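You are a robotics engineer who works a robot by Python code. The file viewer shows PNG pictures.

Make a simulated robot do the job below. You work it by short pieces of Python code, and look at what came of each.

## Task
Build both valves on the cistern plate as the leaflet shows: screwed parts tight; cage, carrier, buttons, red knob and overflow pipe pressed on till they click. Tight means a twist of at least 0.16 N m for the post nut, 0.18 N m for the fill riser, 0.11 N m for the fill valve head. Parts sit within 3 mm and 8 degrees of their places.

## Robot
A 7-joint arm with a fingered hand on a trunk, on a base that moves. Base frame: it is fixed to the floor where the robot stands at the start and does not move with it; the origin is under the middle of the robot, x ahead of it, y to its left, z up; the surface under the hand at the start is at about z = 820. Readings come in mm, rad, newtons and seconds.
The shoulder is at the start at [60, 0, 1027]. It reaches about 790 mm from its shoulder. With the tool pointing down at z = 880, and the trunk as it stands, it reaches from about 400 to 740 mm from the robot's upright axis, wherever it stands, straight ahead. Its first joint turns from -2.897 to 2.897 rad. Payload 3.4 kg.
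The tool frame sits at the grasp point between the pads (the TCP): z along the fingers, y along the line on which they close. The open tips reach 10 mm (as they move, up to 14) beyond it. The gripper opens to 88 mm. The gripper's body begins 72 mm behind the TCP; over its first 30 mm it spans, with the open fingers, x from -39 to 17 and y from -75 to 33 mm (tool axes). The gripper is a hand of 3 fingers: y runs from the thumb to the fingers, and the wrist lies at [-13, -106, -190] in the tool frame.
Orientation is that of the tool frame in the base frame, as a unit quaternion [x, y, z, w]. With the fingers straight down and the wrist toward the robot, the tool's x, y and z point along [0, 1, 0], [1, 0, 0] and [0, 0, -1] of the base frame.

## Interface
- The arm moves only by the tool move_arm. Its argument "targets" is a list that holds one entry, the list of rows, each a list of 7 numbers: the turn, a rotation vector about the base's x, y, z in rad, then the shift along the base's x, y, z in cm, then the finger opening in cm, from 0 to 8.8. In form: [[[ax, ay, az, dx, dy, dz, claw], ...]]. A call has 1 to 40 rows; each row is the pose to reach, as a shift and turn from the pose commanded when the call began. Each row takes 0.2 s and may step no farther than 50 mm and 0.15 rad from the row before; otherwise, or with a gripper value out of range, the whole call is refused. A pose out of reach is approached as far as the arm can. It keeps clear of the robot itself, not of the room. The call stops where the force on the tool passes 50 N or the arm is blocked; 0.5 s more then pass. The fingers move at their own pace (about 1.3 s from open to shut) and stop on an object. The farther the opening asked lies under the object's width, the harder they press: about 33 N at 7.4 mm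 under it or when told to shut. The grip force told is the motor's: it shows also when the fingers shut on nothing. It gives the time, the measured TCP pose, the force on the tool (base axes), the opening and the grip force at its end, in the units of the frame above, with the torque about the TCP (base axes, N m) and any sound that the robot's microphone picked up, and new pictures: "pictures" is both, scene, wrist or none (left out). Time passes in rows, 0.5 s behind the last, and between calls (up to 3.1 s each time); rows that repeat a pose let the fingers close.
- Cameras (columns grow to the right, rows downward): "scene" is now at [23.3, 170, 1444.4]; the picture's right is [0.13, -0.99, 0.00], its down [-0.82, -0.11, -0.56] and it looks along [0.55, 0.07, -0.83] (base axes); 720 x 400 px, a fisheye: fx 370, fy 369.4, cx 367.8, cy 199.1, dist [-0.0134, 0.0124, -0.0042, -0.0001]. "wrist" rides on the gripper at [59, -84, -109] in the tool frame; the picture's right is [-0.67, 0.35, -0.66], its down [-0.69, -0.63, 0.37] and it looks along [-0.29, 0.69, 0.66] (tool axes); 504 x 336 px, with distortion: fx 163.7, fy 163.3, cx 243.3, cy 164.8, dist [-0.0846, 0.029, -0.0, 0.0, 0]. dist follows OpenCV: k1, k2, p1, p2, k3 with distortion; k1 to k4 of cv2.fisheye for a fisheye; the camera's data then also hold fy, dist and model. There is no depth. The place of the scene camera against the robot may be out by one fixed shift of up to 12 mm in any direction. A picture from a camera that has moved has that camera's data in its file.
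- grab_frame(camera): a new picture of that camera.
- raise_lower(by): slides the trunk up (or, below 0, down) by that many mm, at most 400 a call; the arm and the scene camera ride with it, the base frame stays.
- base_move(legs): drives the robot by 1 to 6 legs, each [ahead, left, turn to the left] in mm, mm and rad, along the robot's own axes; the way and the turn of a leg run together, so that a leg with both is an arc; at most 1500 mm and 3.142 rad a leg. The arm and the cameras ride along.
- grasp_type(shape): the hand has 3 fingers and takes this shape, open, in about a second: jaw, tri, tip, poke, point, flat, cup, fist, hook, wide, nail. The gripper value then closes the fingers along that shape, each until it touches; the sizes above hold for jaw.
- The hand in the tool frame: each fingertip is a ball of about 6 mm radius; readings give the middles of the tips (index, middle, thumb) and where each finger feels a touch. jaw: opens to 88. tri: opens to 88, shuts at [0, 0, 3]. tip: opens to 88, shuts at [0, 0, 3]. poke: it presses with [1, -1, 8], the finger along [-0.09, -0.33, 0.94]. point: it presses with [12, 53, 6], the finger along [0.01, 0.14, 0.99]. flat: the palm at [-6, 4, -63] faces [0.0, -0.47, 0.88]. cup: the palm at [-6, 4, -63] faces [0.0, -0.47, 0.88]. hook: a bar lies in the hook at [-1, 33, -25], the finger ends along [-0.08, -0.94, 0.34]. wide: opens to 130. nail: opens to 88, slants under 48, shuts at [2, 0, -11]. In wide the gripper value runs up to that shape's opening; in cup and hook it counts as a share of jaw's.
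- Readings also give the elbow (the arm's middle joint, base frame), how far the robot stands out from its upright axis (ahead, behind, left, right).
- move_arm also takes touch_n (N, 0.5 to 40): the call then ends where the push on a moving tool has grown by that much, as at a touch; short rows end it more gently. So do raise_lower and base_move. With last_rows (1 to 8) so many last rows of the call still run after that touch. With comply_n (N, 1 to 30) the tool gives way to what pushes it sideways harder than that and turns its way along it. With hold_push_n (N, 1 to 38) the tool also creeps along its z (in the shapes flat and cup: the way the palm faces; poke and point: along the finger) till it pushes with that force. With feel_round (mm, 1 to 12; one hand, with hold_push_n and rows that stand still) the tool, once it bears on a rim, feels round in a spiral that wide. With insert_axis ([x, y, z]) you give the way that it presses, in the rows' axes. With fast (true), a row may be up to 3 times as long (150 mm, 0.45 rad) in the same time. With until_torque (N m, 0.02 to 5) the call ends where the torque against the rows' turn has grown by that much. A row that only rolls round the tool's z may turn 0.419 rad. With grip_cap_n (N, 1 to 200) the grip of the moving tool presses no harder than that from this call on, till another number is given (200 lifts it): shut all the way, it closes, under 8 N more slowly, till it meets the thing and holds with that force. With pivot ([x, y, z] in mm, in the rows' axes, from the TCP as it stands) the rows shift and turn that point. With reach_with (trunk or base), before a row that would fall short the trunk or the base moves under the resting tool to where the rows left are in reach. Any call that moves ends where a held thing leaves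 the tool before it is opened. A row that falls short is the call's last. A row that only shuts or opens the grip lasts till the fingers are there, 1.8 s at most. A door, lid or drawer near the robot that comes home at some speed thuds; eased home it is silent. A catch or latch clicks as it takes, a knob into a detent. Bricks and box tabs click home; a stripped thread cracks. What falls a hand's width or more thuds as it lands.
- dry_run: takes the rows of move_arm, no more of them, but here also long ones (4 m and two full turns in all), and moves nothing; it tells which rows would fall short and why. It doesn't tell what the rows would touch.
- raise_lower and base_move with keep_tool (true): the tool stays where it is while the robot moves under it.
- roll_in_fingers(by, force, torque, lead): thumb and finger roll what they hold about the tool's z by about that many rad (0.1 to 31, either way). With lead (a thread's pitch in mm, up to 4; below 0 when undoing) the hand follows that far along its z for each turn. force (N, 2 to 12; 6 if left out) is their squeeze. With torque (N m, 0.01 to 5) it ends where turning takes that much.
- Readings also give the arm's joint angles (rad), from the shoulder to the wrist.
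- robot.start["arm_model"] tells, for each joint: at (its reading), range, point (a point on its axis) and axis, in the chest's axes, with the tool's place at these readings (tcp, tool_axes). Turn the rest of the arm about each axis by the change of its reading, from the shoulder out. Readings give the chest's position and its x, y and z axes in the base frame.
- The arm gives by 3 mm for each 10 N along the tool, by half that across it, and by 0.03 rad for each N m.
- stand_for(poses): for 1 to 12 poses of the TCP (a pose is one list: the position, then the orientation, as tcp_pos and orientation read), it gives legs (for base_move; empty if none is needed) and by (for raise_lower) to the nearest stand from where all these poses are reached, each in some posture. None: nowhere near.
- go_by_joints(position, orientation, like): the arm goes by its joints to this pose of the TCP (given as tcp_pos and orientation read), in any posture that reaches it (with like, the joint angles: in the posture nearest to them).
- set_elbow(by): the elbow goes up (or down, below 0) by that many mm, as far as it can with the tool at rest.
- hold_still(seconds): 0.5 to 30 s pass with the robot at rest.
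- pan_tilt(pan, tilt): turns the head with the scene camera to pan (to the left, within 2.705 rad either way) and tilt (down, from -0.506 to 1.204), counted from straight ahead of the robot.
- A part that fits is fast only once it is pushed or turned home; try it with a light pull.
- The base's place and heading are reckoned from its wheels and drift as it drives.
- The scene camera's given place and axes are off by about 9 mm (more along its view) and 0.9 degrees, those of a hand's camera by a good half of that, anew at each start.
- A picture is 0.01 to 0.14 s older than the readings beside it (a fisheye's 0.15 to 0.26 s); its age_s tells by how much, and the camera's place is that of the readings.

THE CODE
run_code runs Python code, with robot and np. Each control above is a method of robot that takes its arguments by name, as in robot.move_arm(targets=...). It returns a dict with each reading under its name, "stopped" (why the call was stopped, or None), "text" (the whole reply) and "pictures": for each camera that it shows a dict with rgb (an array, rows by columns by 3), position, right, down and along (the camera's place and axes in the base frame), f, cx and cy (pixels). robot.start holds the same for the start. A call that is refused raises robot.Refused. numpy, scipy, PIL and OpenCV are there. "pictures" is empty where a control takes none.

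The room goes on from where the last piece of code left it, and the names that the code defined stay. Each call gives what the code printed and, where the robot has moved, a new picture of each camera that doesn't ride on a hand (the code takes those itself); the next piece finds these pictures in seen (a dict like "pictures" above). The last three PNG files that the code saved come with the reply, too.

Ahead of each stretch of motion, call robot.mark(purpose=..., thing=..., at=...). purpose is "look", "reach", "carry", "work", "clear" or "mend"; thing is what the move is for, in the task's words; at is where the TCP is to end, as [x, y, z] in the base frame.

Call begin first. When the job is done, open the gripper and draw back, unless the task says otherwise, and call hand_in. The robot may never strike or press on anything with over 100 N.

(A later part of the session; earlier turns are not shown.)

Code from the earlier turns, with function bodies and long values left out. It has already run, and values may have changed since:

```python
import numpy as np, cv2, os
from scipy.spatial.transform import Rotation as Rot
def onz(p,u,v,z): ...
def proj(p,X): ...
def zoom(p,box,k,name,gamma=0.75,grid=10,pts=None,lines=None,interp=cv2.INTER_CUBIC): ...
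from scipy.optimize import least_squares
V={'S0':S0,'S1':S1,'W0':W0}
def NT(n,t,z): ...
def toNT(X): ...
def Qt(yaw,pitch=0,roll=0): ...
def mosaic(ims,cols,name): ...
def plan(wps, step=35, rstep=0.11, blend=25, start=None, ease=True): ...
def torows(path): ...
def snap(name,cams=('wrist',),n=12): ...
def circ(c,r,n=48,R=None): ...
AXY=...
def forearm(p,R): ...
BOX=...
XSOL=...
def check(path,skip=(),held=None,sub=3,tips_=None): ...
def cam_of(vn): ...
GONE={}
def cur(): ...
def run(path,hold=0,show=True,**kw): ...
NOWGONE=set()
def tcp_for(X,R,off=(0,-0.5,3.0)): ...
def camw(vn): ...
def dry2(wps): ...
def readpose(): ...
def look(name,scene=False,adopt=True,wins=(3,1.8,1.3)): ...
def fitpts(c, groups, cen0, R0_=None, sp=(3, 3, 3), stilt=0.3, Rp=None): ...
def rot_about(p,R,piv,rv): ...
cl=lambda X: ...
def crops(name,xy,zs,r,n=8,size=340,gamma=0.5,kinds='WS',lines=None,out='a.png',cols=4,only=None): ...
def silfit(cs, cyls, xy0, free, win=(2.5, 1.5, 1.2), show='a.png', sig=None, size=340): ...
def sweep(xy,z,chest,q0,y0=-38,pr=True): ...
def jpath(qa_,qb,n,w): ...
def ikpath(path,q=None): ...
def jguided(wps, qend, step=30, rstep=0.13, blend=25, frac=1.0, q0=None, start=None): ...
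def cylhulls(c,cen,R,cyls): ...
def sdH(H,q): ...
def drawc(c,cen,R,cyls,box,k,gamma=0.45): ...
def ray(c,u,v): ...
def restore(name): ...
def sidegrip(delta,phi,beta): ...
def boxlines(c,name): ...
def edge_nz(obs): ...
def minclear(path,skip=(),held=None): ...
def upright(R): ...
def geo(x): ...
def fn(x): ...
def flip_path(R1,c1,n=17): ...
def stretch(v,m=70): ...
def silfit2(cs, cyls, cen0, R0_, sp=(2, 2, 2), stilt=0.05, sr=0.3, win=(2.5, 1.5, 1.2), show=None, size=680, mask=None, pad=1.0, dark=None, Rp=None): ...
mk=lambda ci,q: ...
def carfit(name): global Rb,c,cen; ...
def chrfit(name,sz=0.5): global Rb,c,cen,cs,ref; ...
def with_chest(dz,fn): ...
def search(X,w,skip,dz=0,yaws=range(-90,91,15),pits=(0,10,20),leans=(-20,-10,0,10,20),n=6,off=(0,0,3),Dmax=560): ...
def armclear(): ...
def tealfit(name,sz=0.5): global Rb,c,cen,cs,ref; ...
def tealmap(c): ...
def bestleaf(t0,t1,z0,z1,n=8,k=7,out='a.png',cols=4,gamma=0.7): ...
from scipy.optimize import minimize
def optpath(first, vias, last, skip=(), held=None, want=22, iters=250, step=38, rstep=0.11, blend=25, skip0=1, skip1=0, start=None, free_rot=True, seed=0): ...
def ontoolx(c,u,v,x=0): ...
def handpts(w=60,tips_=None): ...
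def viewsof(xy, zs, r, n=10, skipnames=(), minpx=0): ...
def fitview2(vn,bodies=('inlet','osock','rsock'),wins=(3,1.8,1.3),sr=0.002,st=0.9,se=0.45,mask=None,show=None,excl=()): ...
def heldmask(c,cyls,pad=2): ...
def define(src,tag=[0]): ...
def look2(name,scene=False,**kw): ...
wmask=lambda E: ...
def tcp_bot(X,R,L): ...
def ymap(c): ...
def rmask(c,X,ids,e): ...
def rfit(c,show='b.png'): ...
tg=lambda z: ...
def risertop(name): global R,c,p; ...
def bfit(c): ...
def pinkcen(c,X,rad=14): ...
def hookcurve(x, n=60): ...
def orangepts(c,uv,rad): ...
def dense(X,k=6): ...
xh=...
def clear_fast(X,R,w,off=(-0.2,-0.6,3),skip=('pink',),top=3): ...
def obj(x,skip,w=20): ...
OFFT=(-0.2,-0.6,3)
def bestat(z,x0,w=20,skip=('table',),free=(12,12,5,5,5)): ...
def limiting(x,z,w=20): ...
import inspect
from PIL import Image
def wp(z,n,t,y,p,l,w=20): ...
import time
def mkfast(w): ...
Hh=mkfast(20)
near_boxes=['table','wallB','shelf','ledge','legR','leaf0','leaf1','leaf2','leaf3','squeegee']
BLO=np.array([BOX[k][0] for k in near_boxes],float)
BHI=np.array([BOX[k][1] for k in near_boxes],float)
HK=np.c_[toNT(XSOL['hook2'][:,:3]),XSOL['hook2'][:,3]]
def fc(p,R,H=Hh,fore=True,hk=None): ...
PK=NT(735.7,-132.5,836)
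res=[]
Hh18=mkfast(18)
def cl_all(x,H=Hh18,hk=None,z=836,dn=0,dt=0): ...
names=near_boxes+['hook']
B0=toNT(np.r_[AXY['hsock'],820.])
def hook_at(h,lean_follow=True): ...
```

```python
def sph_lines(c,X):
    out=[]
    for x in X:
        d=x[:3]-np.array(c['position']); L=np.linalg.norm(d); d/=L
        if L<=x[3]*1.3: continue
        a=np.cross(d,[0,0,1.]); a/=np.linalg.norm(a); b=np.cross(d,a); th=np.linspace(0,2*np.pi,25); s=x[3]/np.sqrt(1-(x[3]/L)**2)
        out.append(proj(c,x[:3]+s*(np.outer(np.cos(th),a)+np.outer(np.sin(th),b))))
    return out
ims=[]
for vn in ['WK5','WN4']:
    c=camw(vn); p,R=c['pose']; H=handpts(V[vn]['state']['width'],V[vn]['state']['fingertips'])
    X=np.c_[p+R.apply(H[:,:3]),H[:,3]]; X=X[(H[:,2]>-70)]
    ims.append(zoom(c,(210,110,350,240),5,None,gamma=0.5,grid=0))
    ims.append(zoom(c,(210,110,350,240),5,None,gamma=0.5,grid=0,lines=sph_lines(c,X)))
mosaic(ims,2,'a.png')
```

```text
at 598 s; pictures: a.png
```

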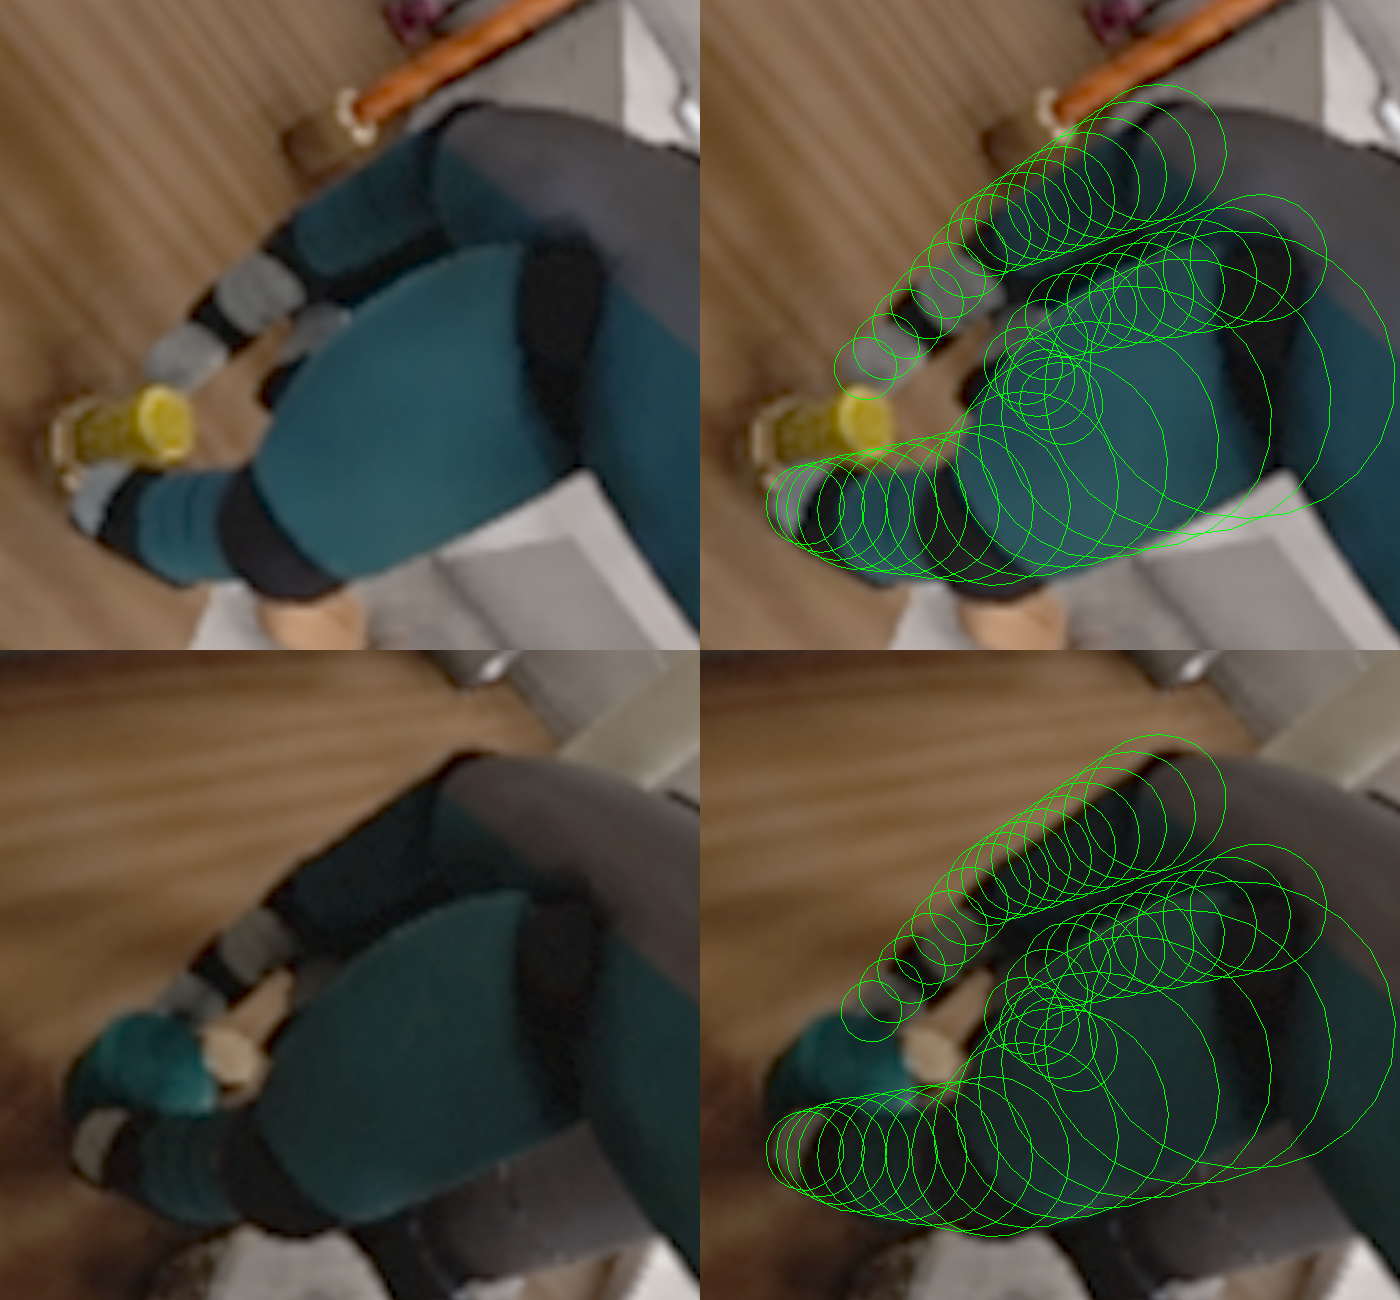

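```python
ZK=np.array([836,846,858,874,895.])
def pathcl(Xk,hk,H=Hh18,nsub=3):
    zs=np.concatenate([np.linspace(ZK[i],ZK[i+1],nsub,endpoint=False) for i in range(len(ZK)-1)]+[[ZK[-1]]])
    out=[]
    for z in zs:
        x=[np.interp(z,ZK,Xk[:,k]) for k in range(5)]; R=Qt(*x[2:]); db,dh=fc(tcp_for(NT(x[0],x[1],z),R,OFFT),R,H,fore=False,hk=hk); out.append(np.r_[db[1:],dh+1.0])
    return zs,np.array(out)
def optdesc(h,seed=0,iters=700,pmax=18,x0=(12,18,1)):
    rng=np.random.default_rng(seed); hk=hook_at(h) if h is not None else HK+[0,0,-500,0]
    X=np.array([[735.7,-132.5,*x0]]*5,float); X[:,1]-=np.array([0,1,2,4,6])
    def cost(X):
        zs,C=pathcl(X,hk); m=C.min(1); want=np.interp(zs,[836,860,895],[6,8,14]); d=np.maximum(want-m,0)
        return d.max()+d.mean()+0.02*np.abs(np.diff(X,axis=0)).sum()+0.3*max(X[0,3]-pmax,0),m
    b,m=cost(X)
    for i in range(iters):
        Y=X+rng.normal(size=X.shape)*np.array([2.5,2,3,2,2])*(rng.random(X.shape)<0.3)*(1-0.8*i/iters)
        if rng.random()<0.3: Y=X+np.cumsum(Y-X,axis=0)*0.6
        Y[0,:2]=X[0,:2]; c,mm=cost(Y)
        if c<b: b,X,m=c,Y,mm
    return b,X,m
t0=time.time()
for h in (None,135,165,180,-150,-120,-90):
    b,X,m=optdesc(h,iters=500); print(h,round(b,1),m.round(1),X.round(0).tolist(),round(time.time()-t0))
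```

```text
None 3.2 [ 4.   5.7  7.   8.5  8.6  8.8  9.1  8.9  9.6 10.4 13.5 14.2 15. ] [[736.0, -132.0, 15.0, 17.0, 1.0], [729.0, -135.0, 13.0, 15.0, 3.0], [728.0, -136.0, 13.0, 20.0, 3.0], [728.0, -144.0, 6.0, 21.0, 3.0], [727.0, -138.0, 5.0, 22.0, 8.0]] 8
135 10.3 [2.1 3.  4.  5.1 5.9 6.6 6.8 7.2 7.6 8.4 8.2 8.1 8.1] [[736.0, -132.0, 11.0, 19.0, -1.0], [731.0, -139.0, 5.0, 15.0, -3.0], [735.0, -140.0, 6.0, 22.0, -3.0], [732.0, -139.0, 1.0, 20.0, 2.0], [731.0, -144.0, 7.0, 18.0, -7.0]] 17
165 4.5 [ 3.8  5.3  6.8  8.3  7.9  6.7  5.8  8.2  8.7  9.1 10.7 12.4 14. ] [[736.0, -132.0, 10.0, 18.0, 1.0], [729.0, -136.0, 7.0, 17.0, 2.0], [736.0, -137.0, 6.0, 25.0, 0.0], [728.0, -133.0, 3.0, 16.0, 6.0], [723.0, -138.0, 3.0, 16.0, 5.0]] 24
180 3.9 [ 3.4  4.5  5.9  7.4  8.6  9.3 10.  10.4 10.6 10.9 11.5 12.6 13.4] [[736.0, -132.0, 14.0, 18.0, 0.0], [734.0, -135.0, 8.0, 22.0, 1.0], [729.0, -139.0, 5.0, 19.0, 1.0], [726.0, -140.0, 4.0, 16.0, 1.0], [724.0, -139.0, 6.0, 16.0, 3.0]] 33
-150 3.0 [ 4.   5.7  7.2  8.   8.8  8.5  8.2 10.3 11.7 11.8 12.6 13.8 14.9] [[736.0, -132.0, 14.0, 17.0, 1.0], [729.0, -136.0, 9.0, 16.0, 3.0], [729.0, -135.0, 6.0, 15.0, 5.0], [721.0, -137.0, 5.0, 14.0, 4.0], [721.0, -140.0, 5.0, 14.0, 4.0]] 41
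-120 5.0 [ 2.7  4.5  6.2  7.6  8.   8.4  8.8  9.8 10.9 11.8 13.1 14.1 13.4] [[736.0, -132.0, 19.0, 14.0, 1.0], [726.0, -135.0, 12.0, 11.0, 3.0], [726.0, -135.0, 11.0, 11.0, 4.0], [722.0, -137.0, 5.0, 10.0, 6.0], [720.0, -142.0, 15.0, 12.0, 7.0]] 51
-90 6.7 [ 1.1  3.6  6.1  7.9  9.2  9.1  8.5  9.5 10.4 11.6 12.7 14.2 15.6] [[736.0, -132.0, 19.0, 11.0, 4.0], [724.0, -134.0, 13.0, 8.0, 7.0], [723.0, -139.0, 13.0, 8.0, 1.0], [722.0, -140.0, 12.0, 9.0, 3.0], [717.0, -142.0, 8.0, 10.0, 4.0]] 60
at 598 s; pictures: none, as the robot has not moved
```

```python
print([ (j.get('range')) for j in robot.start['arm_model']['joints']] if isinstance(robot.start['arm_model'],dict) and 'joints' in robot.start['arm_model'] else robot.start['arm_model'])
HC=hookcurve(xh); HN=toNT(HC); top=HC[np.argmin(np.abs(np.arange(len(HC))-32))]
print(toNT(HC[28:37]).round(1))
A0=HC[32]; Bx=np.r_[xh[:2],820.]
for psi0,pit,ln in [(90,0,0),(90,-15,0),(90,15,0),(75,0,0),(60,0,0)]:
    R0_=Qt(psi0,pit,ln); p0=tcp_for(A0,R0_,OFFT)
    W=[(tcp_for(NT(690,-140,985),Qt(25,5,4),OFFT),Qt(25,5,4),20),(p0+[8,0,30],Qt(psi0-15,pit,ln),20),(p0,R0_,20)]
    for a in np.arange(15,151,15):
        W.append((*rot_about(p0,R0_,Bx,[0,0,-np.radians(a)]),20))
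    print(psi0,pit,ln,dry2(W))
    pa=plan(W,step=30,ease=False,blend=5); print(ikpath(pa)[[len(pa)//3,len(pa)//2,-1]].round(2))
```

```text
{'at': [-0.33371, -0.07138, 0.09233, 1.3734, -0.25936, 1.24896, 0.43494], 'range': [[-2.86234, 2.86234], [-1.46608, 2.05949], [-2.56563, 2.56563], [0.03491, 2.56563], [-2.86234, 2.86234], [-2.00713, 2.00713], [-3.00197, 3.00197]], 'point': [[60.5, -0.6, -153.2], [60.5, -0.7, 0.3], [55.3, -2.6, 78.2], [74.2, 7.1, 262.5], [153.1, 43.2, 321.8], [338.4, 127.6, 377.8], [380.5, 127.7, 321.9]], 'axis': [[-0.0005, 0.0007, -1.0], [-0.3275, 0.9448, 0.0008], [-0.0669, -0.0241, 0.9975], [-0.413, 0.9107, -0.0057], [0.8775, 0.3996, 0.2651], [-0.3367, 0.9071, -0.2527], [0.6014, 0.0006, -0.7989]], 'slides': [False, False, False, False, False, False, False], 'tcp': [444.3, 140.5, 188.0], 'tool_axes': [[0.0, 1.0, 0.0007], [1.0, 0.0, -0.0005], [-0.0005, 0.0007, -1.0]]}
[[ 612.  -126.9  972.1]
 [ 615.8 -127.   973.1]
 [ 619.7 -127.   973.3]
 [ 622.5 -127.1  973.1]
 [ 625.3 -127.1  973. ]
 [ 628.1 -127.1  972.8]
 [ 630.9 -127.1  972.6]
 [ 634.7 -127.1  971.9]
 [ 638.4 -127.1  970.4]]
90 0 0 would fall short: row 2, 3, 4, 13 (row 2: joint 1, 2 at its end (1 is at the shoulder); short by 30.0 mm and 0.436 rad; another posture of the arm reaches the last pose; with reach_with the robot looks for a place from which the rows are in reach)
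[[ 2.86 -1.47  0.79  0.79 -0.11 -2.01  1.38]
 [ 2.73 -1.47  1.18  1.29 -0.6  -2.01  1.49]
 [ 1.99 -1.47  1.37  1.85 -1.64 -1.13  3.  ]]
90 -15 0 would fall short: row 2, 3, 13 (row 2: joint 1 at its end (1 is at the shoulder); short by 21.0 mm and 0.332 rad; another posture of the arm reaches the last pose; with reach_with the robot looks for a place from which the rows are in reach)
[[ 2.86 -1.47  0.72  0.85 -0.37 -2.01  1.34]
 [ 2.73 -1.47  1.03  1.18 -0.73 -2.01  1.54]
 [ 2.21 -1.47  1.29  1.68 -1.55 -1.46  3.  ]]
90 15 0 would fall short: row 2, 3, 4, 5, 13 (row 2: joint 1, 2 at its end (1 is at the shoulder); short by 33.0 mm and 0.489 rad; another posture of the arm reaches the last pose; with reach_with the robot looks for a place from which the rows are in reach)
[[ 2.86 -1.47  0.86  0.82  0.2  -2.01  1.49]
 [ 2.76 -1.47  1.32  1.36 -0.43 -2.01  1.44]
 [ 1.8  -1.47  1.46  1.98 -1.71 -0.8   3.  ]]
75 0 0 would fall short: row 3, 12, 13 (row 3: joint 1, 2 at its end (1 is at the shoulder); short by 10.0 mm and 0.087 rad; another posture of the arm reaches the last pose; with reach_with the robot looks for a place from which the rows are in reach)
[[ 2.86 -1.47  1.02  1.06 -0.41 -2.01  1.4 ]
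 [ 2.59 -1.47  1.27  1.49 -0.73 -1.85  1.67]
 [ 2.02 -1.47  1.31  1.78 -1.74 -1.21  3.  ]]
60 0 0 would fall short: row 11, 12, 13 (row 11: joint 2, 7 at its end (1 is at the shoulder); short by 6.0 mm and 0.209 rad; another posture of the arm reaches the last pose; with reach_with the robot looks for a place from which the rows are in reach)
[[ 2.64 -1.47  1.22  1.39 -0.66 -1.93  1.61]
 [ 2.42 -1.47  1.33  1.65 -0.87 -1.61  1.93]
 [ 2.06 -1.47  1.23  1.71 -1.8  -1.32  3.  ]]
at 598 s; pictures: scene
```

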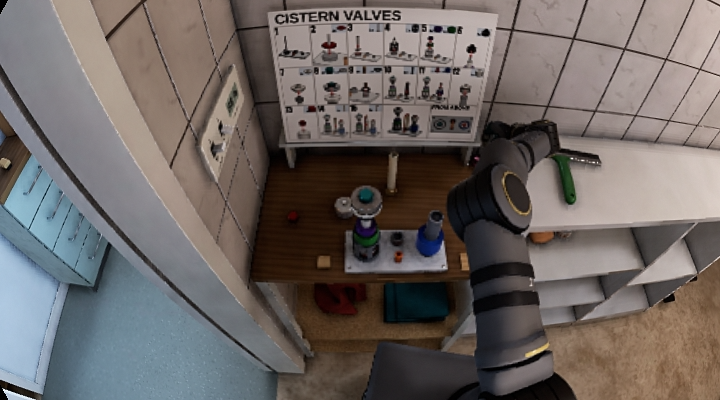

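```python
import re
def shortrows(W):
    t=robot.dry_run(targets=[torows(W)])['text'].split('\n')[0]
    if t.startswith('every'): return [],t
    m=re.search(r'row ([\d, ]+)',t); return [int(a) for a in m.group(1).replace(' ','').strip(',').split(',')],t
for A,lab in ((HC[32],'arch'),(HC[22],'leg')):
  for pit,ln in [(0,0),(15,0),(-15,0),(0,-20),(0,20),(15,-20),(15,20),(-15,-20),(-15,20),(30,0),(30,-20),(0,-35)]:
    hi=None
    for psi0 in (90,80,70,60,50):
        R0_=Qt(psi0,pit,ln); p0=tcp_for(A,R0_,OFFT)
        W=[(tcp_for(NT(690,-140,985),Qt(25,5,4),OFFT),Qt(25,5,4),20),(p0+[8,0,20],Qt(psi0-15,pit,ln),20),(p0,R0_,20)]
        angs=np.arange(10,181,10)
        W+=[(*rot_about(p0,R0_,Bx,[0,0,-np.radians(a)]),20) for a in angs]
        s,t=shortrows(W)
        if not any(k<=5 for k in s):
            last=angs[min(s)-5] if s else 180
            print(lab,pit,ln,'start',psi0,'turn',last, t[t.find('('):][:60]); break
```

```text
arch 0 0 start 70 turn 120 (row 16: joint 2, 7 at its end (1 is at the shoulder); short
arch 15 0 start 60 turn 110 (row 15: joint 2, 7 at its end (1 is at the shoulder); short
arch -15 0 start 80 turn 130 (row 17: joint 2, 7 at its end (1 is at the shoulder); short
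arch 0 -20 start 90 turn 130 (row 17: joint 2, 7 at its end (1 is at the shoulder); short
arch 15 -20 start 80 turn 180 h
arch -15 -20 start 90 turn 130 (row 17: joint 2, 7 at its end (1 is at the shoulder); short
arch 30 0 start 50 turn 180 h
arch 30 -20 start 70 turn 180 h
arch 0 -35 start 90 turn 120 (row 16: joint 2, 7 at its end (1 is at the shoulder); short
leg 0 0 start 80 turn 120 (row 16: joint 2, 7 at its end (1 is at the shoulder); short
leg 15 0 start 70 turn 180 h
leg -15 0 start 90 turn 130 (row 17: joint 2, 7 at its end (1 is at the shoulder); short
leg 0 -20 start 90 turn 120 (row 16: joint 2, 7 at its end (1 is at the shoulder); short
leg 15 -20 start 90 turn 180 h
leg -15 -20 start 90 turn 130 (row 17: joint 2, 7 at its end (1 is at the shoulder); short
leg 30 0 start 60 turn 180 h
leg 30 -20 start 80 turn 170 (row 21: joint 2, 3 at its end (1 is at the shoulder); short
leg 0 -35 start 90 turn 170 (row 21: joint 2 at its end (1 is at the shoulder); short by
at 598 s; pictures: scene
```

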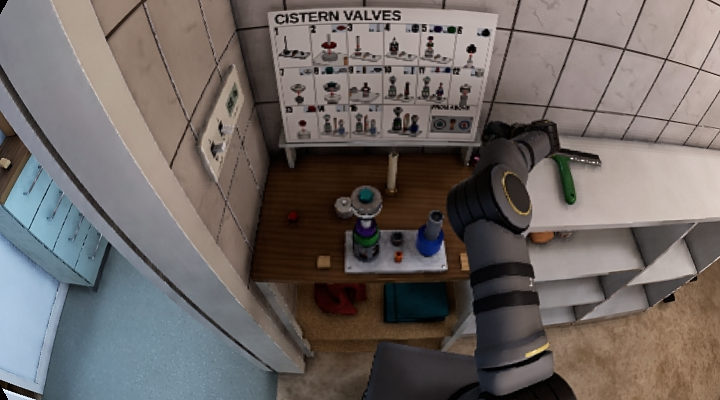

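```python
b,X130,m=optdesc(-130,iters=700,x0=(16,16,1)); print(round(b,1),m.round(1),X130.round(0).tolist())
ims=[]
for vn in ['WM6','WL6','WB6','WK5']:
    c=camw(vn); HC=hookcurve(xh); uv=proj(c,HC); cen=proj(c,HC[30])[0]; d=np.linalg.norm(HC[30]-c['position']); s=max(40,163*60/d)
    print(vn,np.round(c['position']),round(d))
    ims.append(zoom(c,(cen[0]-s,cen[1]-s,cen[0]+s,cen[1]+s),300/s,None,gamma=0.6,grid=0,lines=[uv]))
mosaic(ims,2,'a.png')
```

```text
3.6 [ 3.6  5.   6.5  8.   8.2  8.1  8.1  9.1 10.1 11.1 12.1 13.2 14.2] [[736.0, -132.0, 17.0, 16.0, 1.0], [728.0, -137.0, 13.0, 12.0, 1.0], [728.0, -141.0, 10.0, 13.0, 2.0], [726.0, -142.0, 7.0, 15.0, 2.0], [723.0, -141.0, 7.0, 15.0, 2.0]]
WM6 [614.  33. 999.] 38
WL6 [ 391.   57. 1054.] 258
WB6 [ 404.   53. 1063.] 248
WK5 [372.  14. 952.] 262
at 598 s; pictures: a.png
```

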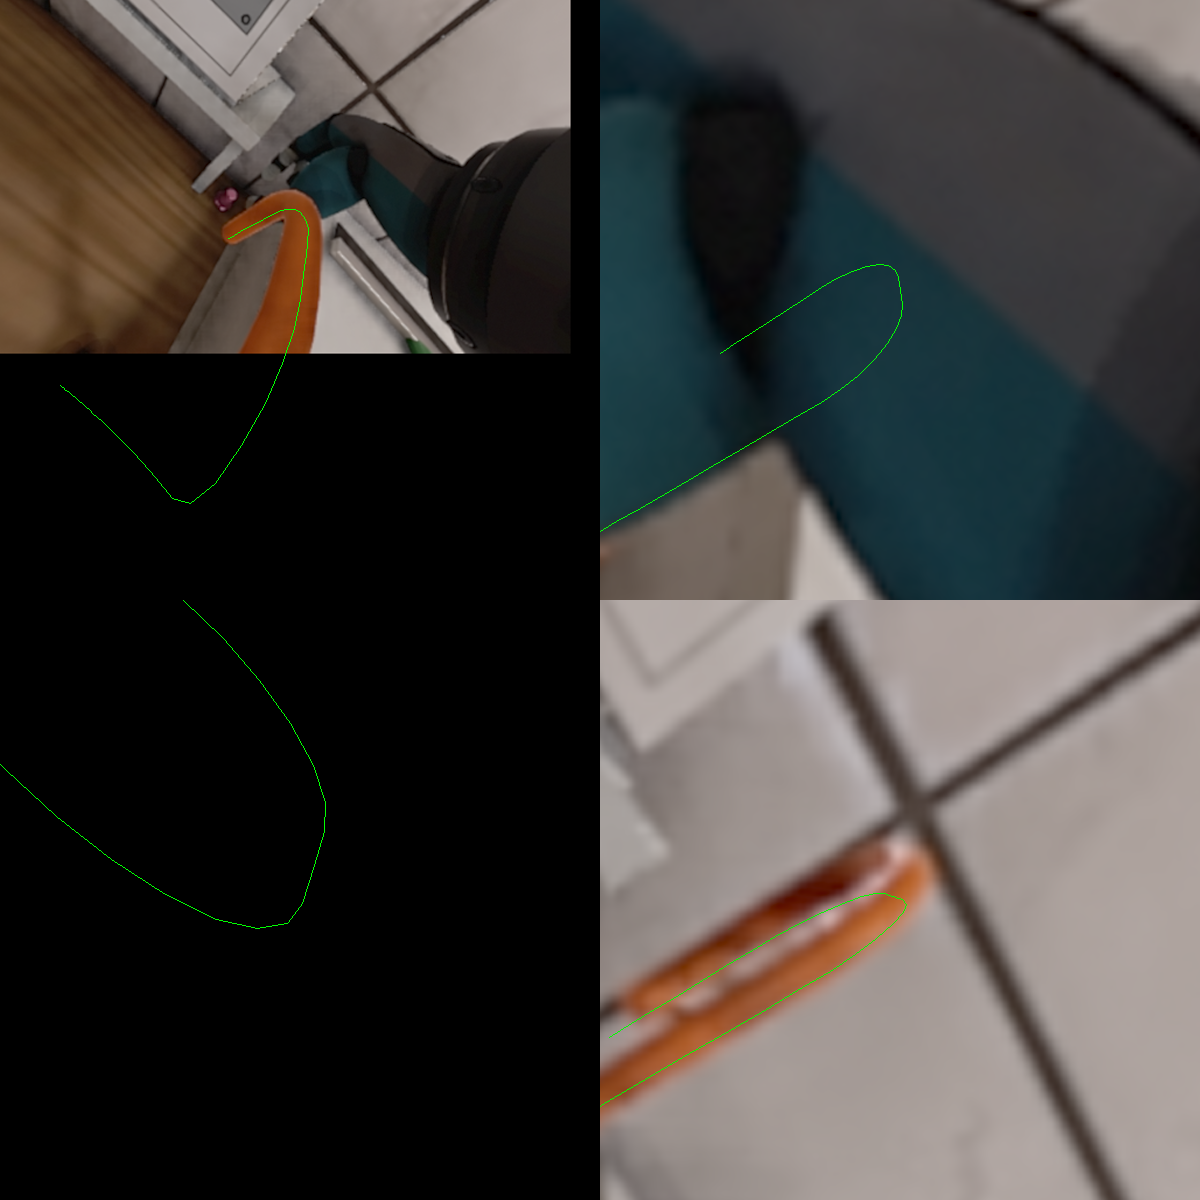

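```python
HC=hookcurve(xh); A0=HC[31].copy(); print(toNT(A0))
Rg=Qt(88,-8,-18)
pre=(tcp_for(A0+[0,0,22],Rg,OFFT),Rg,26)
first=[(cur()[0]+[-3,-3,25],Qt(6,9,6),20)]
pa=optpath(first,[(NT(690,-140,975),(25,4,-2),22),(NT(650,-132,1005),(62,-4,-12),26)],[pre],want=18,iters=150,step=32,skip0=0,skip1=2)
print(check(pa)); print(ikpath(pa).round(2)[-1])
W=pa+[(tcp_for(A0,Rg,OFFT),Rg,26)]+[(*rot_about(tcp_for(A0,Rg,OFFT),Rg,Bx,[0,0,-np.radians(a)]),20) for a in np.arange(10,151,10)]
print(len(pa),shortrows(W))
```

```text
[ 622.48008597 -127.06572796  973.14991247]
  vias [[689.0, -9.0, 980.0, 16.0, 7.0, 0.0], [647.0, 11.0, 1005.0, 48.0, 2.0, -11.0]] min clear 18.0 len 391
rows 17 D 486 516 [('ledge', (16.3, 0)), ('legR', (16.6, 0)), ('hook2', (17.1, 16)), ('wallB', (22.4, 0)), ('leaf1', (24.2, 7))] | every row is in reach
(16.3, True)
[ 2.7  -1.47  1.12  1.24 -0.66 -2.01  0.84]
17 ([32, 33], 'would fall short: row 32, 33 (row 32: joint 2, 7 at its end (1 is at the shoulder); short by 5.0 mm and 0.175 rad; another posture of the arm reaches the last pose; with reach_with the robot looks for a place from which the rows are in reach)')
at 598 s; pictures: scene
```

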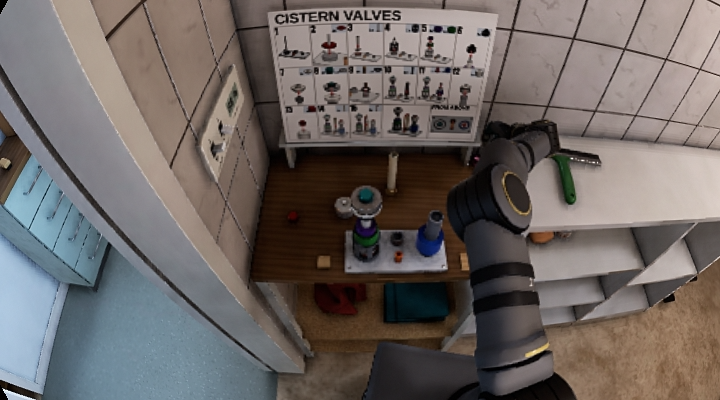

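```python
robot.mark(purpose='reach',thing='orange refill hook (it blocks the way to the pink plunger)',at=[float(v) for v in tcp_for(A0,Rg,OFFT).round()])
r=run(pa)
snap('N6',('wrist','scene')); GONE['WN6']=set(NOWGONE); GONE['SN6']=set(NOWGONE); V['WN6']['est']=cur()
c=cam_of('WN6')
zoom(c,(0,0,504,336),2.5,'a.png',gamma=0.6,grid=0,lines=[proj(c,HC)])
```

```text
t 602.0 stop: None | tcp [635.61542556  14.90187517 996.6       ] ypr [ 87.88   7.95 -17.81] F [0.2, -0.4, -1.4] T [0.01, -0.01, -0.01] w 26.4 g 0.1
   > joints allow a turn about the tool's z of: [4.538, -0.524]
   q [2.704, -1.108, 1.965, 1.152, -1.602, -1.625, 0.654] chest z 1111.7 tips [[-0.3, 19.1, 3.0], [-7.2, -2.8, -40.4], [0.3, -18.8, 2.2]]
   read-est [ 1.7  1.3 -1.2] [ 0.0003  0.0034 -0.0026]
at 602 s; pictures: scene, a.png
```

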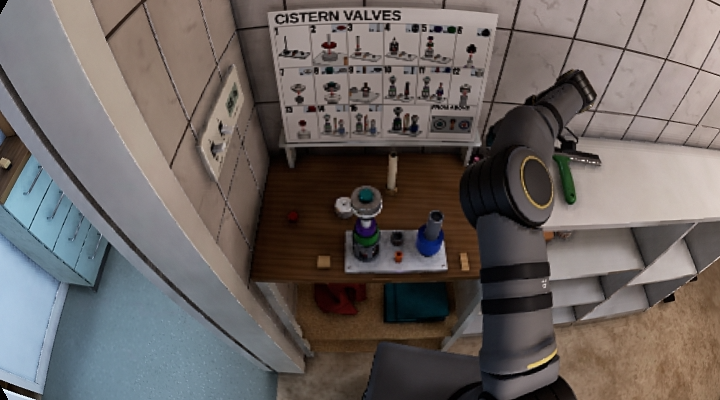

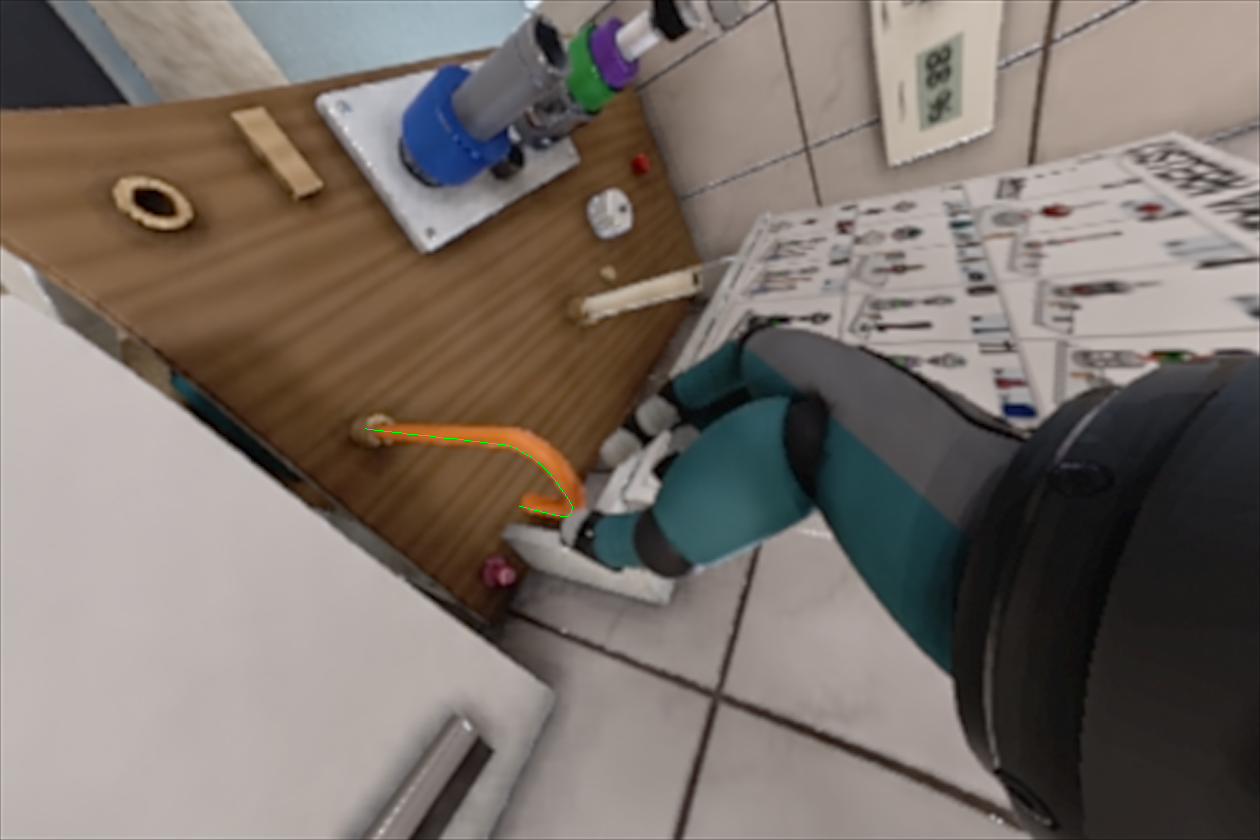

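```python
p,R=fitview2('WN6',bodies=('riser2',),excl=('inlet_i','ovf_i','inlet_o','osock_i','osock_o'),show='b.png')
c=camw('WN6')
Ls=[proj(c,HC)]+boxlines(c,'legR')+[proj(c,circ([*AXY['pink'],z],r_,20)) for z,r_ in ((819.5,10.2),(823.5,10.2),(840.5,6))]
Ls+=[proj(c,np.array([NT(n,-175,906) for n in np.linspace(480,795,30)])),proj(c,np.array([NT(n,-163,819.5) for n in np.linspace(420,766,30)])),proj(c,np.array([NT(766,t,819.5) for t in np.linspace(-163,-100,30)]))]
zoom(c,(120,150,280,290),8,'a.png',gamma=0.6,grid=10,lines=Ls)
```

```text
WN6 n 90 mad 0.24 rot [-0.0004 -0.0012 -0.    ] tr [-1.3 -2.4  0.6] [0.5  0.61 0.66]
  seen [634.5  12.3 997.1] [ 87.87   7.93 -17.94] seen-read [-1.1 -2.6  0.5]
at 602 s; pictures: b.png, a.png
```

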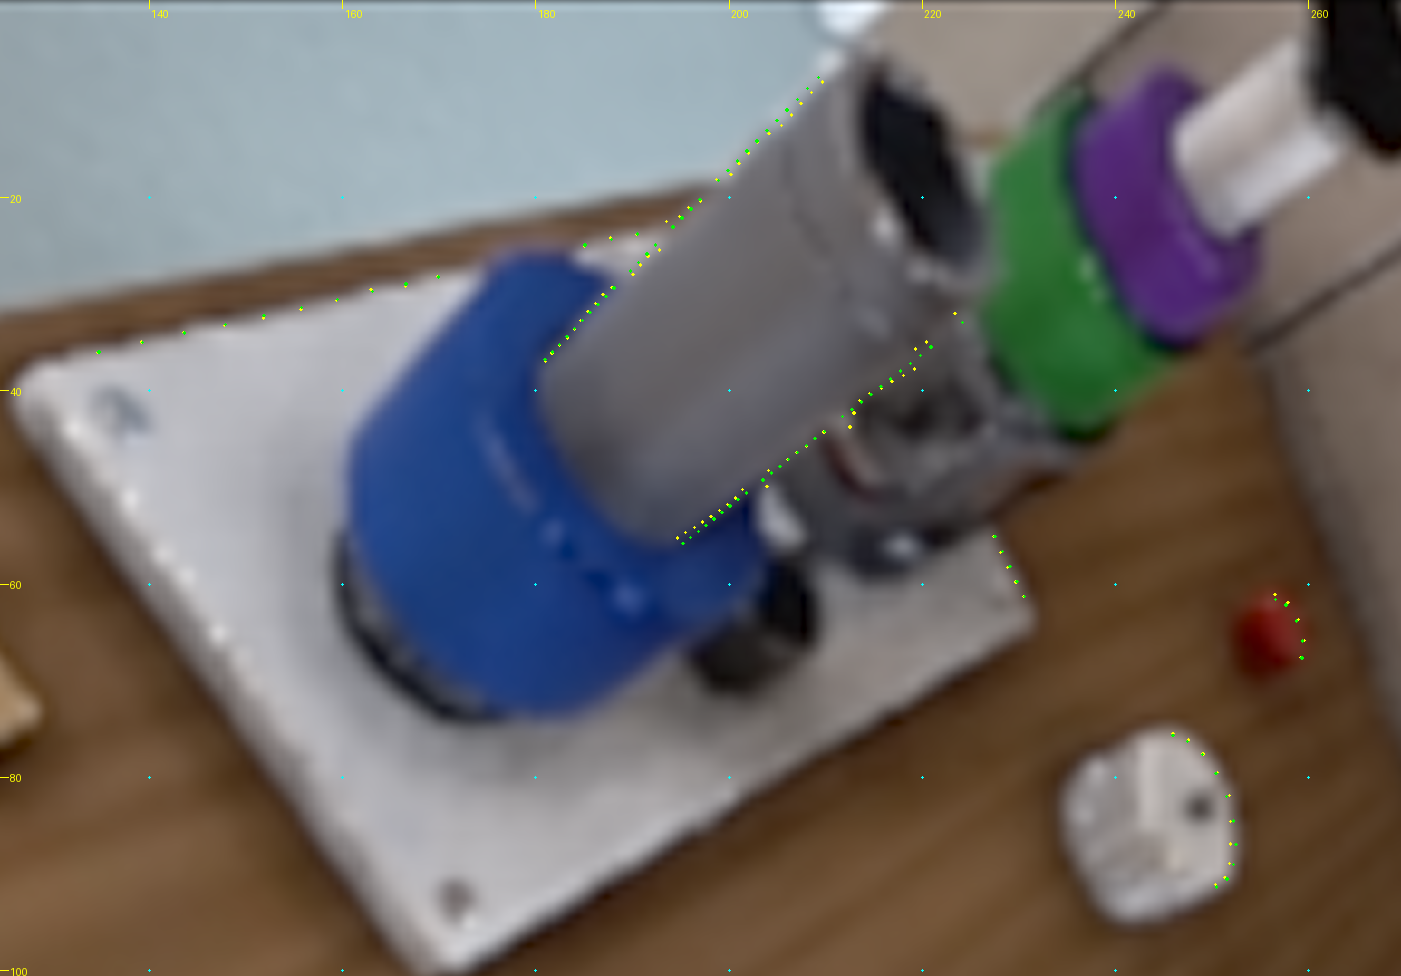

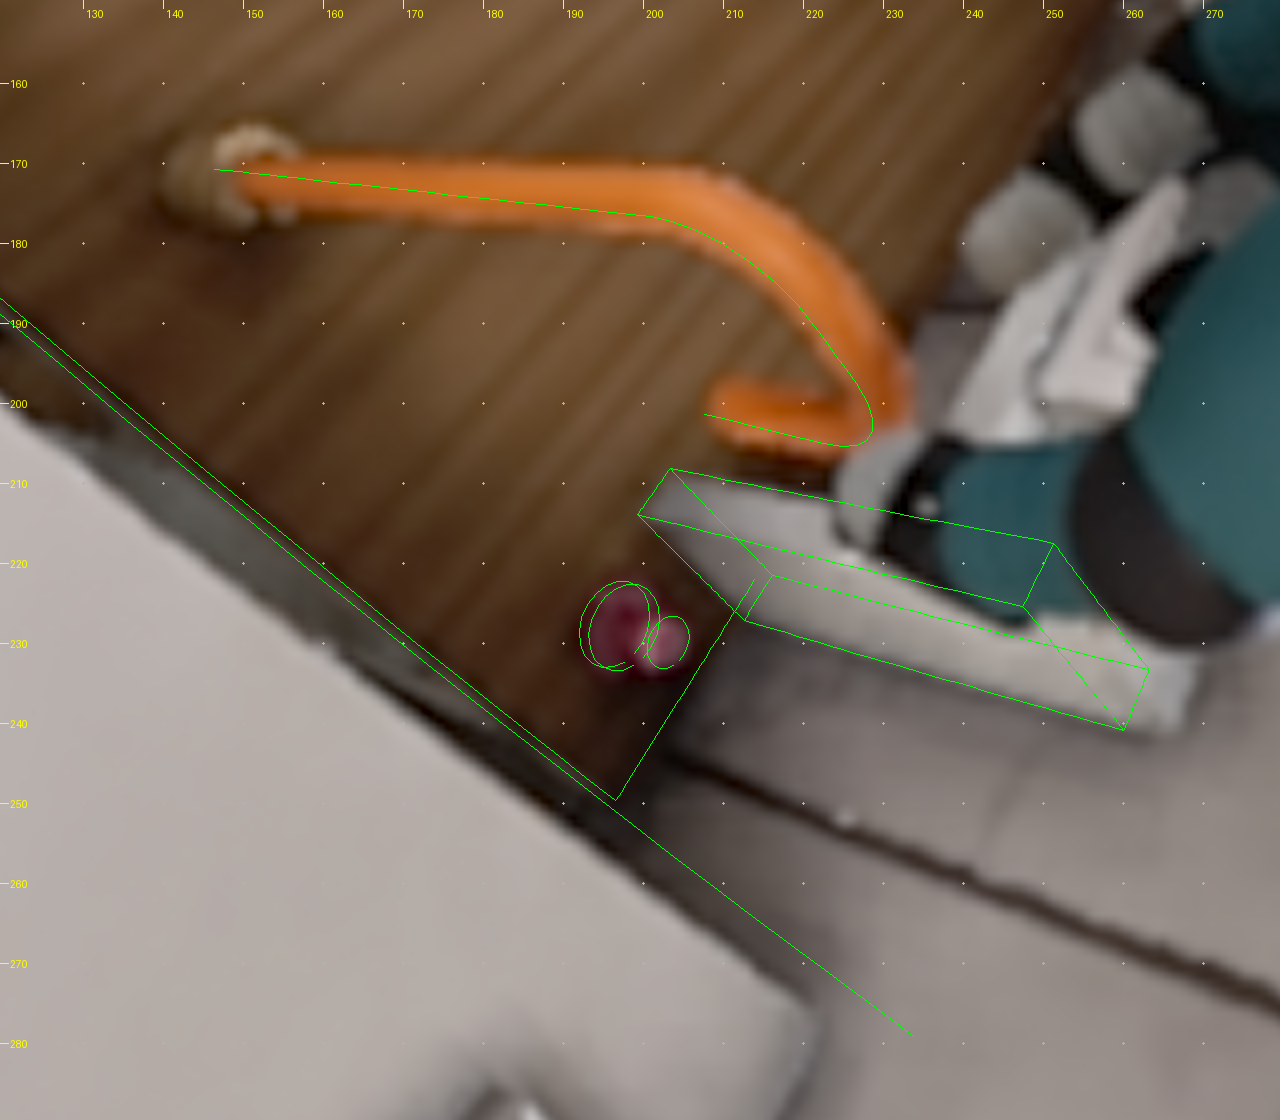

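```python
cN=camw('WN6'); cM=camw('WM6')
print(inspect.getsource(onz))
for z in (900,906,912):
    print(z,[toNT(onz(cN,uv,z)).round(1) for uv in [(120,200.3),(160,230.3),(196,257.5),(220.5,276)]])
    print('   M',[toNT(onz(cM,uv,z)).round(1) for uv in [(286,259),(282,330),(307,214)]])
zoom(cM,(150,150,340,336),6,'a.png',gamma=0.6,grid=10,lines=[proj(cM,np.array([NT(n,t,z) for n in np.linspace(640,770,30)])) for t,z in ((-184,906),(-184,820),(-163,819.5))])
```

```text
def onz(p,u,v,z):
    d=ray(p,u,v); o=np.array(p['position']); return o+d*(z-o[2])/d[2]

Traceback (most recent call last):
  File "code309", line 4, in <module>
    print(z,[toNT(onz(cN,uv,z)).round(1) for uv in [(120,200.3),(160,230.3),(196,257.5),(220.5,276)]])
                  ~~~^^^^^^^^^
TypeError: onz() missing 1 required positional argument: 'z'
at 602 s; pictures: none, as the robot has not moved
```

```python
for z in (900,906,912):
    print(z,[toNT(onz(cN,*uv,z)).round(1) for uv in [(120,200.3),(160,230.3),(196,257.5),(220.5,276)]])
    print('   M',[toNT(onz(cM,*uv,z)).round(1) for uv in [(286,259),(282,330),(307,214)]])
zoom(cM,(150,150,340,336),6,'a.png',gamma=0.6,grid=10,lines=[proj(cM,np.array([NT(n,t,z) for n in np.linspace(640,770,30)])) for t,z in ((-184,906),(-184,820),(-163,819.5))])
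```

```text
900 [array([ 578.4, -181.8,  900. ]), array([ 633.9, -180.9,  900. ]), array([ 703.3, -181.1,  900. ]), array([ 767.9, -182. ,  900. ])]
   M [array([ 689.1, -204.4,  900. ]), array([ 642.2, -208.6,  900. ]), array([ 766.5, -231.7,  900. ])]
906 [array([ 576.9, -182.3,  906. ]), array([ 630.7, -181.4,  906. ]), array([ 697.9, -181.5,  906. ]), array([ 760.5, -182.5,  906. ])]
   M [array([ 684.1, -198.3,  906. ]), array([ 640. , -202.2,  906. ]), array([ 756.8, -223.9,  906. ])]
912 [array([ 575.4, -182.7,  912. ]), array([ 627.5, -181.9,  912. ]), array([ 692.5, -182. ,  912. ]), array([ 753.1, -182.9,  912. ])]
   M [array([ 679. , -192.2,  912. ]), array([ 637.7, -195.9,  912. ]), array([ 747. , -216.2,  912. ])]
at 602 s; pictures: a.png
```

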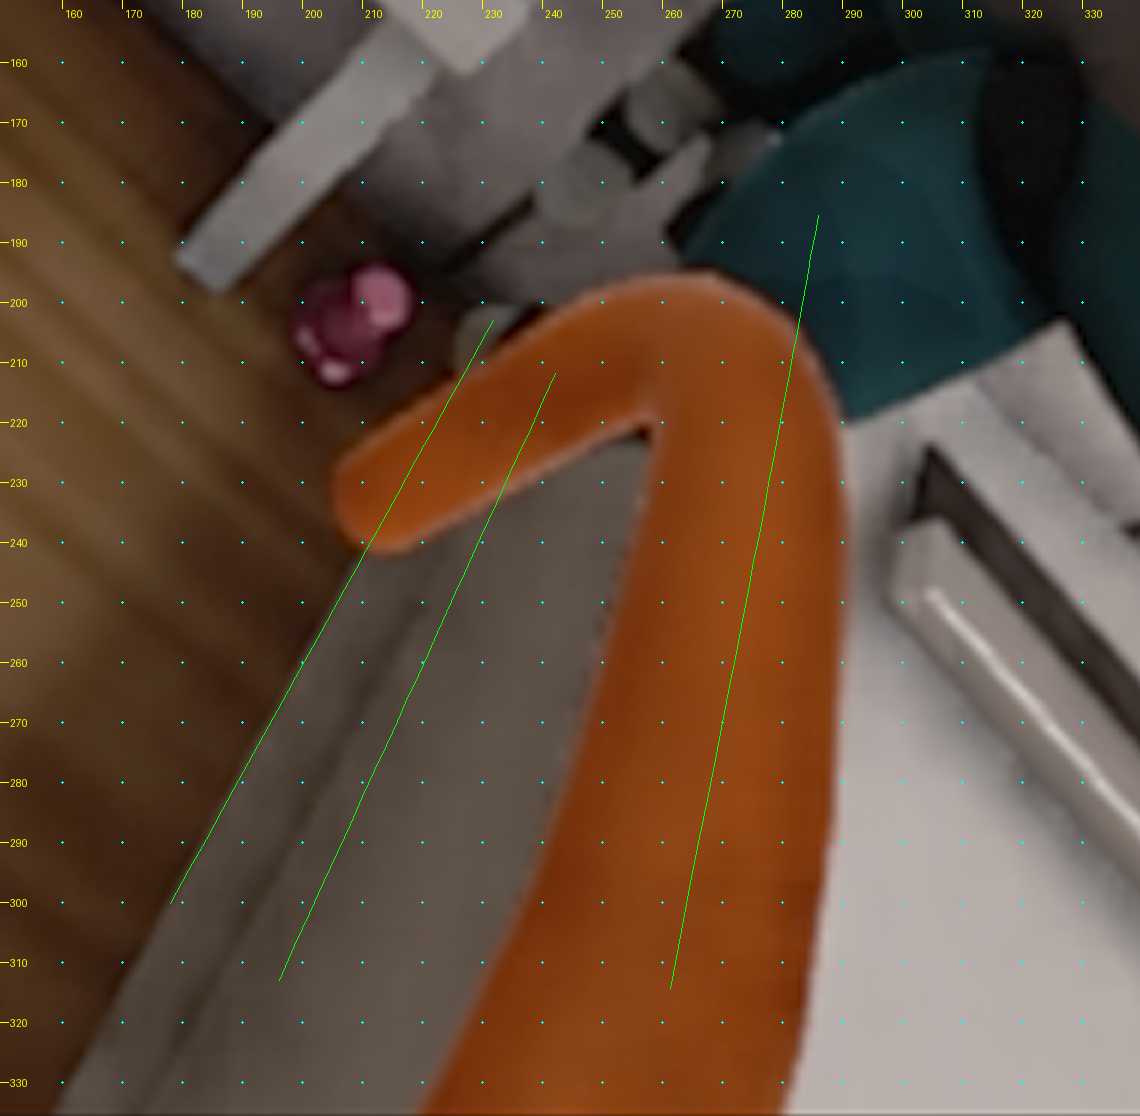

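```python
BOX['shelf']=([480,-900,0],[795,-181,906]); BHI[near_boxes.index('shelf')]=[795,-181,906]
from skimage import measure as _m if False else None
```

```text
Traceback (most recent call last):
  File "code311", line 2
    from skimage import measure as _m if False else None
                                      ^^
SyntaxError: invalid syntax
at 602 s; pictures: none, as the robot has not moved
```

```python
BOX['shelf']=([480,-900,0],[795,-181,906]); BHI[near_boxes.index('shelf')]=[795,-181,906]
def orange_outline(c,box,th=0.5,k=4):
    rgb=np.asarray(c['rgb'],np.float32); x0,y0,x1,y1=box
    sub=cv2.resize(rgb[y0:y1,x0:x1],None,fx=k,fy=k,interpolation=cv2.INTER_CUBIC)
    s=(sub[...,0]-sub[...,1]*1.25-sub[...,2]*0.3)
    return sub,s
ims=[]
for c,box in ((cN,(140,160,240,215)),(cM,(195,185,300,336))):
    sub,s=orange_outline(c,box); ims.append(Image.fromarray(np.clip(s*3+60,0,255).astype('uint8')).convert('RGB'))
mosaic(ims,2,'a.png')
for c,box in ((cN,(140,160,240,215)),(cM,(195,185,300,336))):
    sub,s=orange_outline(c,box); print(np.percentile(s,[5,30,50,70,90,97]).round())
```

```text
[-13.  10.  11.  13.  64.  83.]
[-56.  -7.  10.  52.  58.  61.]
at 602 s; pictures: a.png
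```

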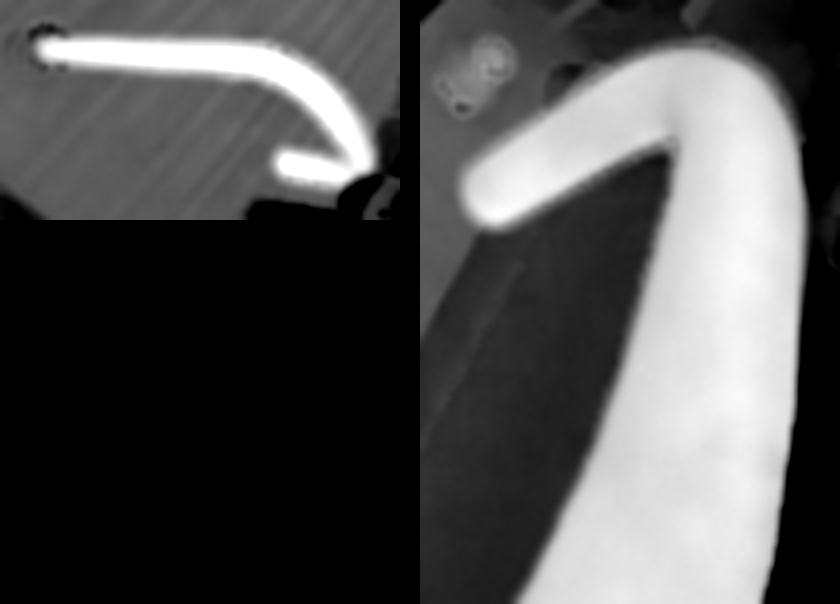

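```python
def outline_pts(c,box,th,k=4,step=4):
    sub,s=orange_outline(c,box,k=k); m=(s>th).astype('uint8'); cs,_=cv2.findContours(m,cv2.RETR_EXTERNAL,cv2.CHAIN_APPROX_NONE)
    q=max(cs,key=len)[:,0,:].astype(float); ok=(q[:,0]>1)&(q[:,1]>1)&(q[:,0]<m.shape[1]-2)&(q[:,1]<m.shape[0]-2)
    return ((q[ok]+0.5)/k-0.5+box[:2])[::step]
oN=outline_pts(cN,np.array((140,160,240,215)),42); oN=oN[(oN[:,0]>158)&~((oN[:,0]>222)&(oN[:,1]>201))]
oM=outline_pts(cM,np.array((195,185,300,336)),20,step=10)
def rays_of(c,uv): 
    D=np.array([ray(c,u,v) for u,v in uv]); return D/np.linalg.norm(D,axis=1)[:,None]
def raydist(o,D,C):
    Q=C-o; t=Q@D.T; return np.sqrt(np.maximum((Q**2).sum(1)[:,None]-t**2,0)).min(0)
DN,DM=rays_of(cN,oN),rays_of(cM,oM)
def fh(y):
    C=dense(hookcurve(y[:9]),8); r_=y[9]; dM=y[10:13]
    a=(raydist(cN['position'],DN,C)-r_)/0.4; b=(raydist(cM['position']+dM,DM,C)-r_)/0.3
    s=proj(cN,hookcurve(y[:9])[0]+Rot.from_rotvec([-y[4],y[3],0]).apply([0,0,28.]))[0]-[150.8,171.8]
    return np.r_[a,b,dM/1.2,(y[:2]-xh[:2])/2,(y[5]-45.6)/0.7,s/1.0]
so=least_squares(fh,np.r_[xh,3.5,0,0,0],loss='soft_l1',x_scale=[1,1,.02,.01,.01,1,1,1,1,.2,1,1,1]); yh=so.x
print(yh.round(3),np.sqrt(np.diag(np.linalg.inv(so.jac.T@so.jac))).round(2),np.median(np.abs(so.fun)))
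HC2=hookcurve(yh[:9]); print(toNT(HC2[[0,23,31,33,-1]]).round(1)); print(toNT(HC[[0,23,31,33,-1]]).round(1))
mosaic([zoom(cN,(140,150,250,220),7,None,gamma=0.6,grid=0,lines=[proj(cN,HC2)],pts=oN[::3]),zoom(cM,(190,185,310,336),4,None,gamma=0.6,grid=0,lines=[proj(cM,HC2-yh[10:13])[28:]],pts=oM[::3])],2,'a.png')
```

```text
[604.311   8.087   0.235   0.049   0.002  46.201 978.216  18.086 938.973   4.01   -1.861  -1.979   3.192] [0.8  1.16 0.   0.   0.   0.63 1.47 0.4  1.97 0.06 0.75 1.36 1.27] 0.4658959413160313
[[ 591.3 -125.   820. ]
 [ 598.1 -126.2  960. ]
 [ 619.5 -126.   977. ]
 [ 624.5 -126.   976.8]
 [ 643.2 -125.4  936.6]]
[[ 592.5 -121.7  820. ]
 [ 601.1 -126.3  956.9]
 [ 622.5 -127.1  973.1]
 [ 628.1 -127.1  972.8]
 [ 645.7 -125.8  927.8]]
at 602 s; pictures: a.png
```

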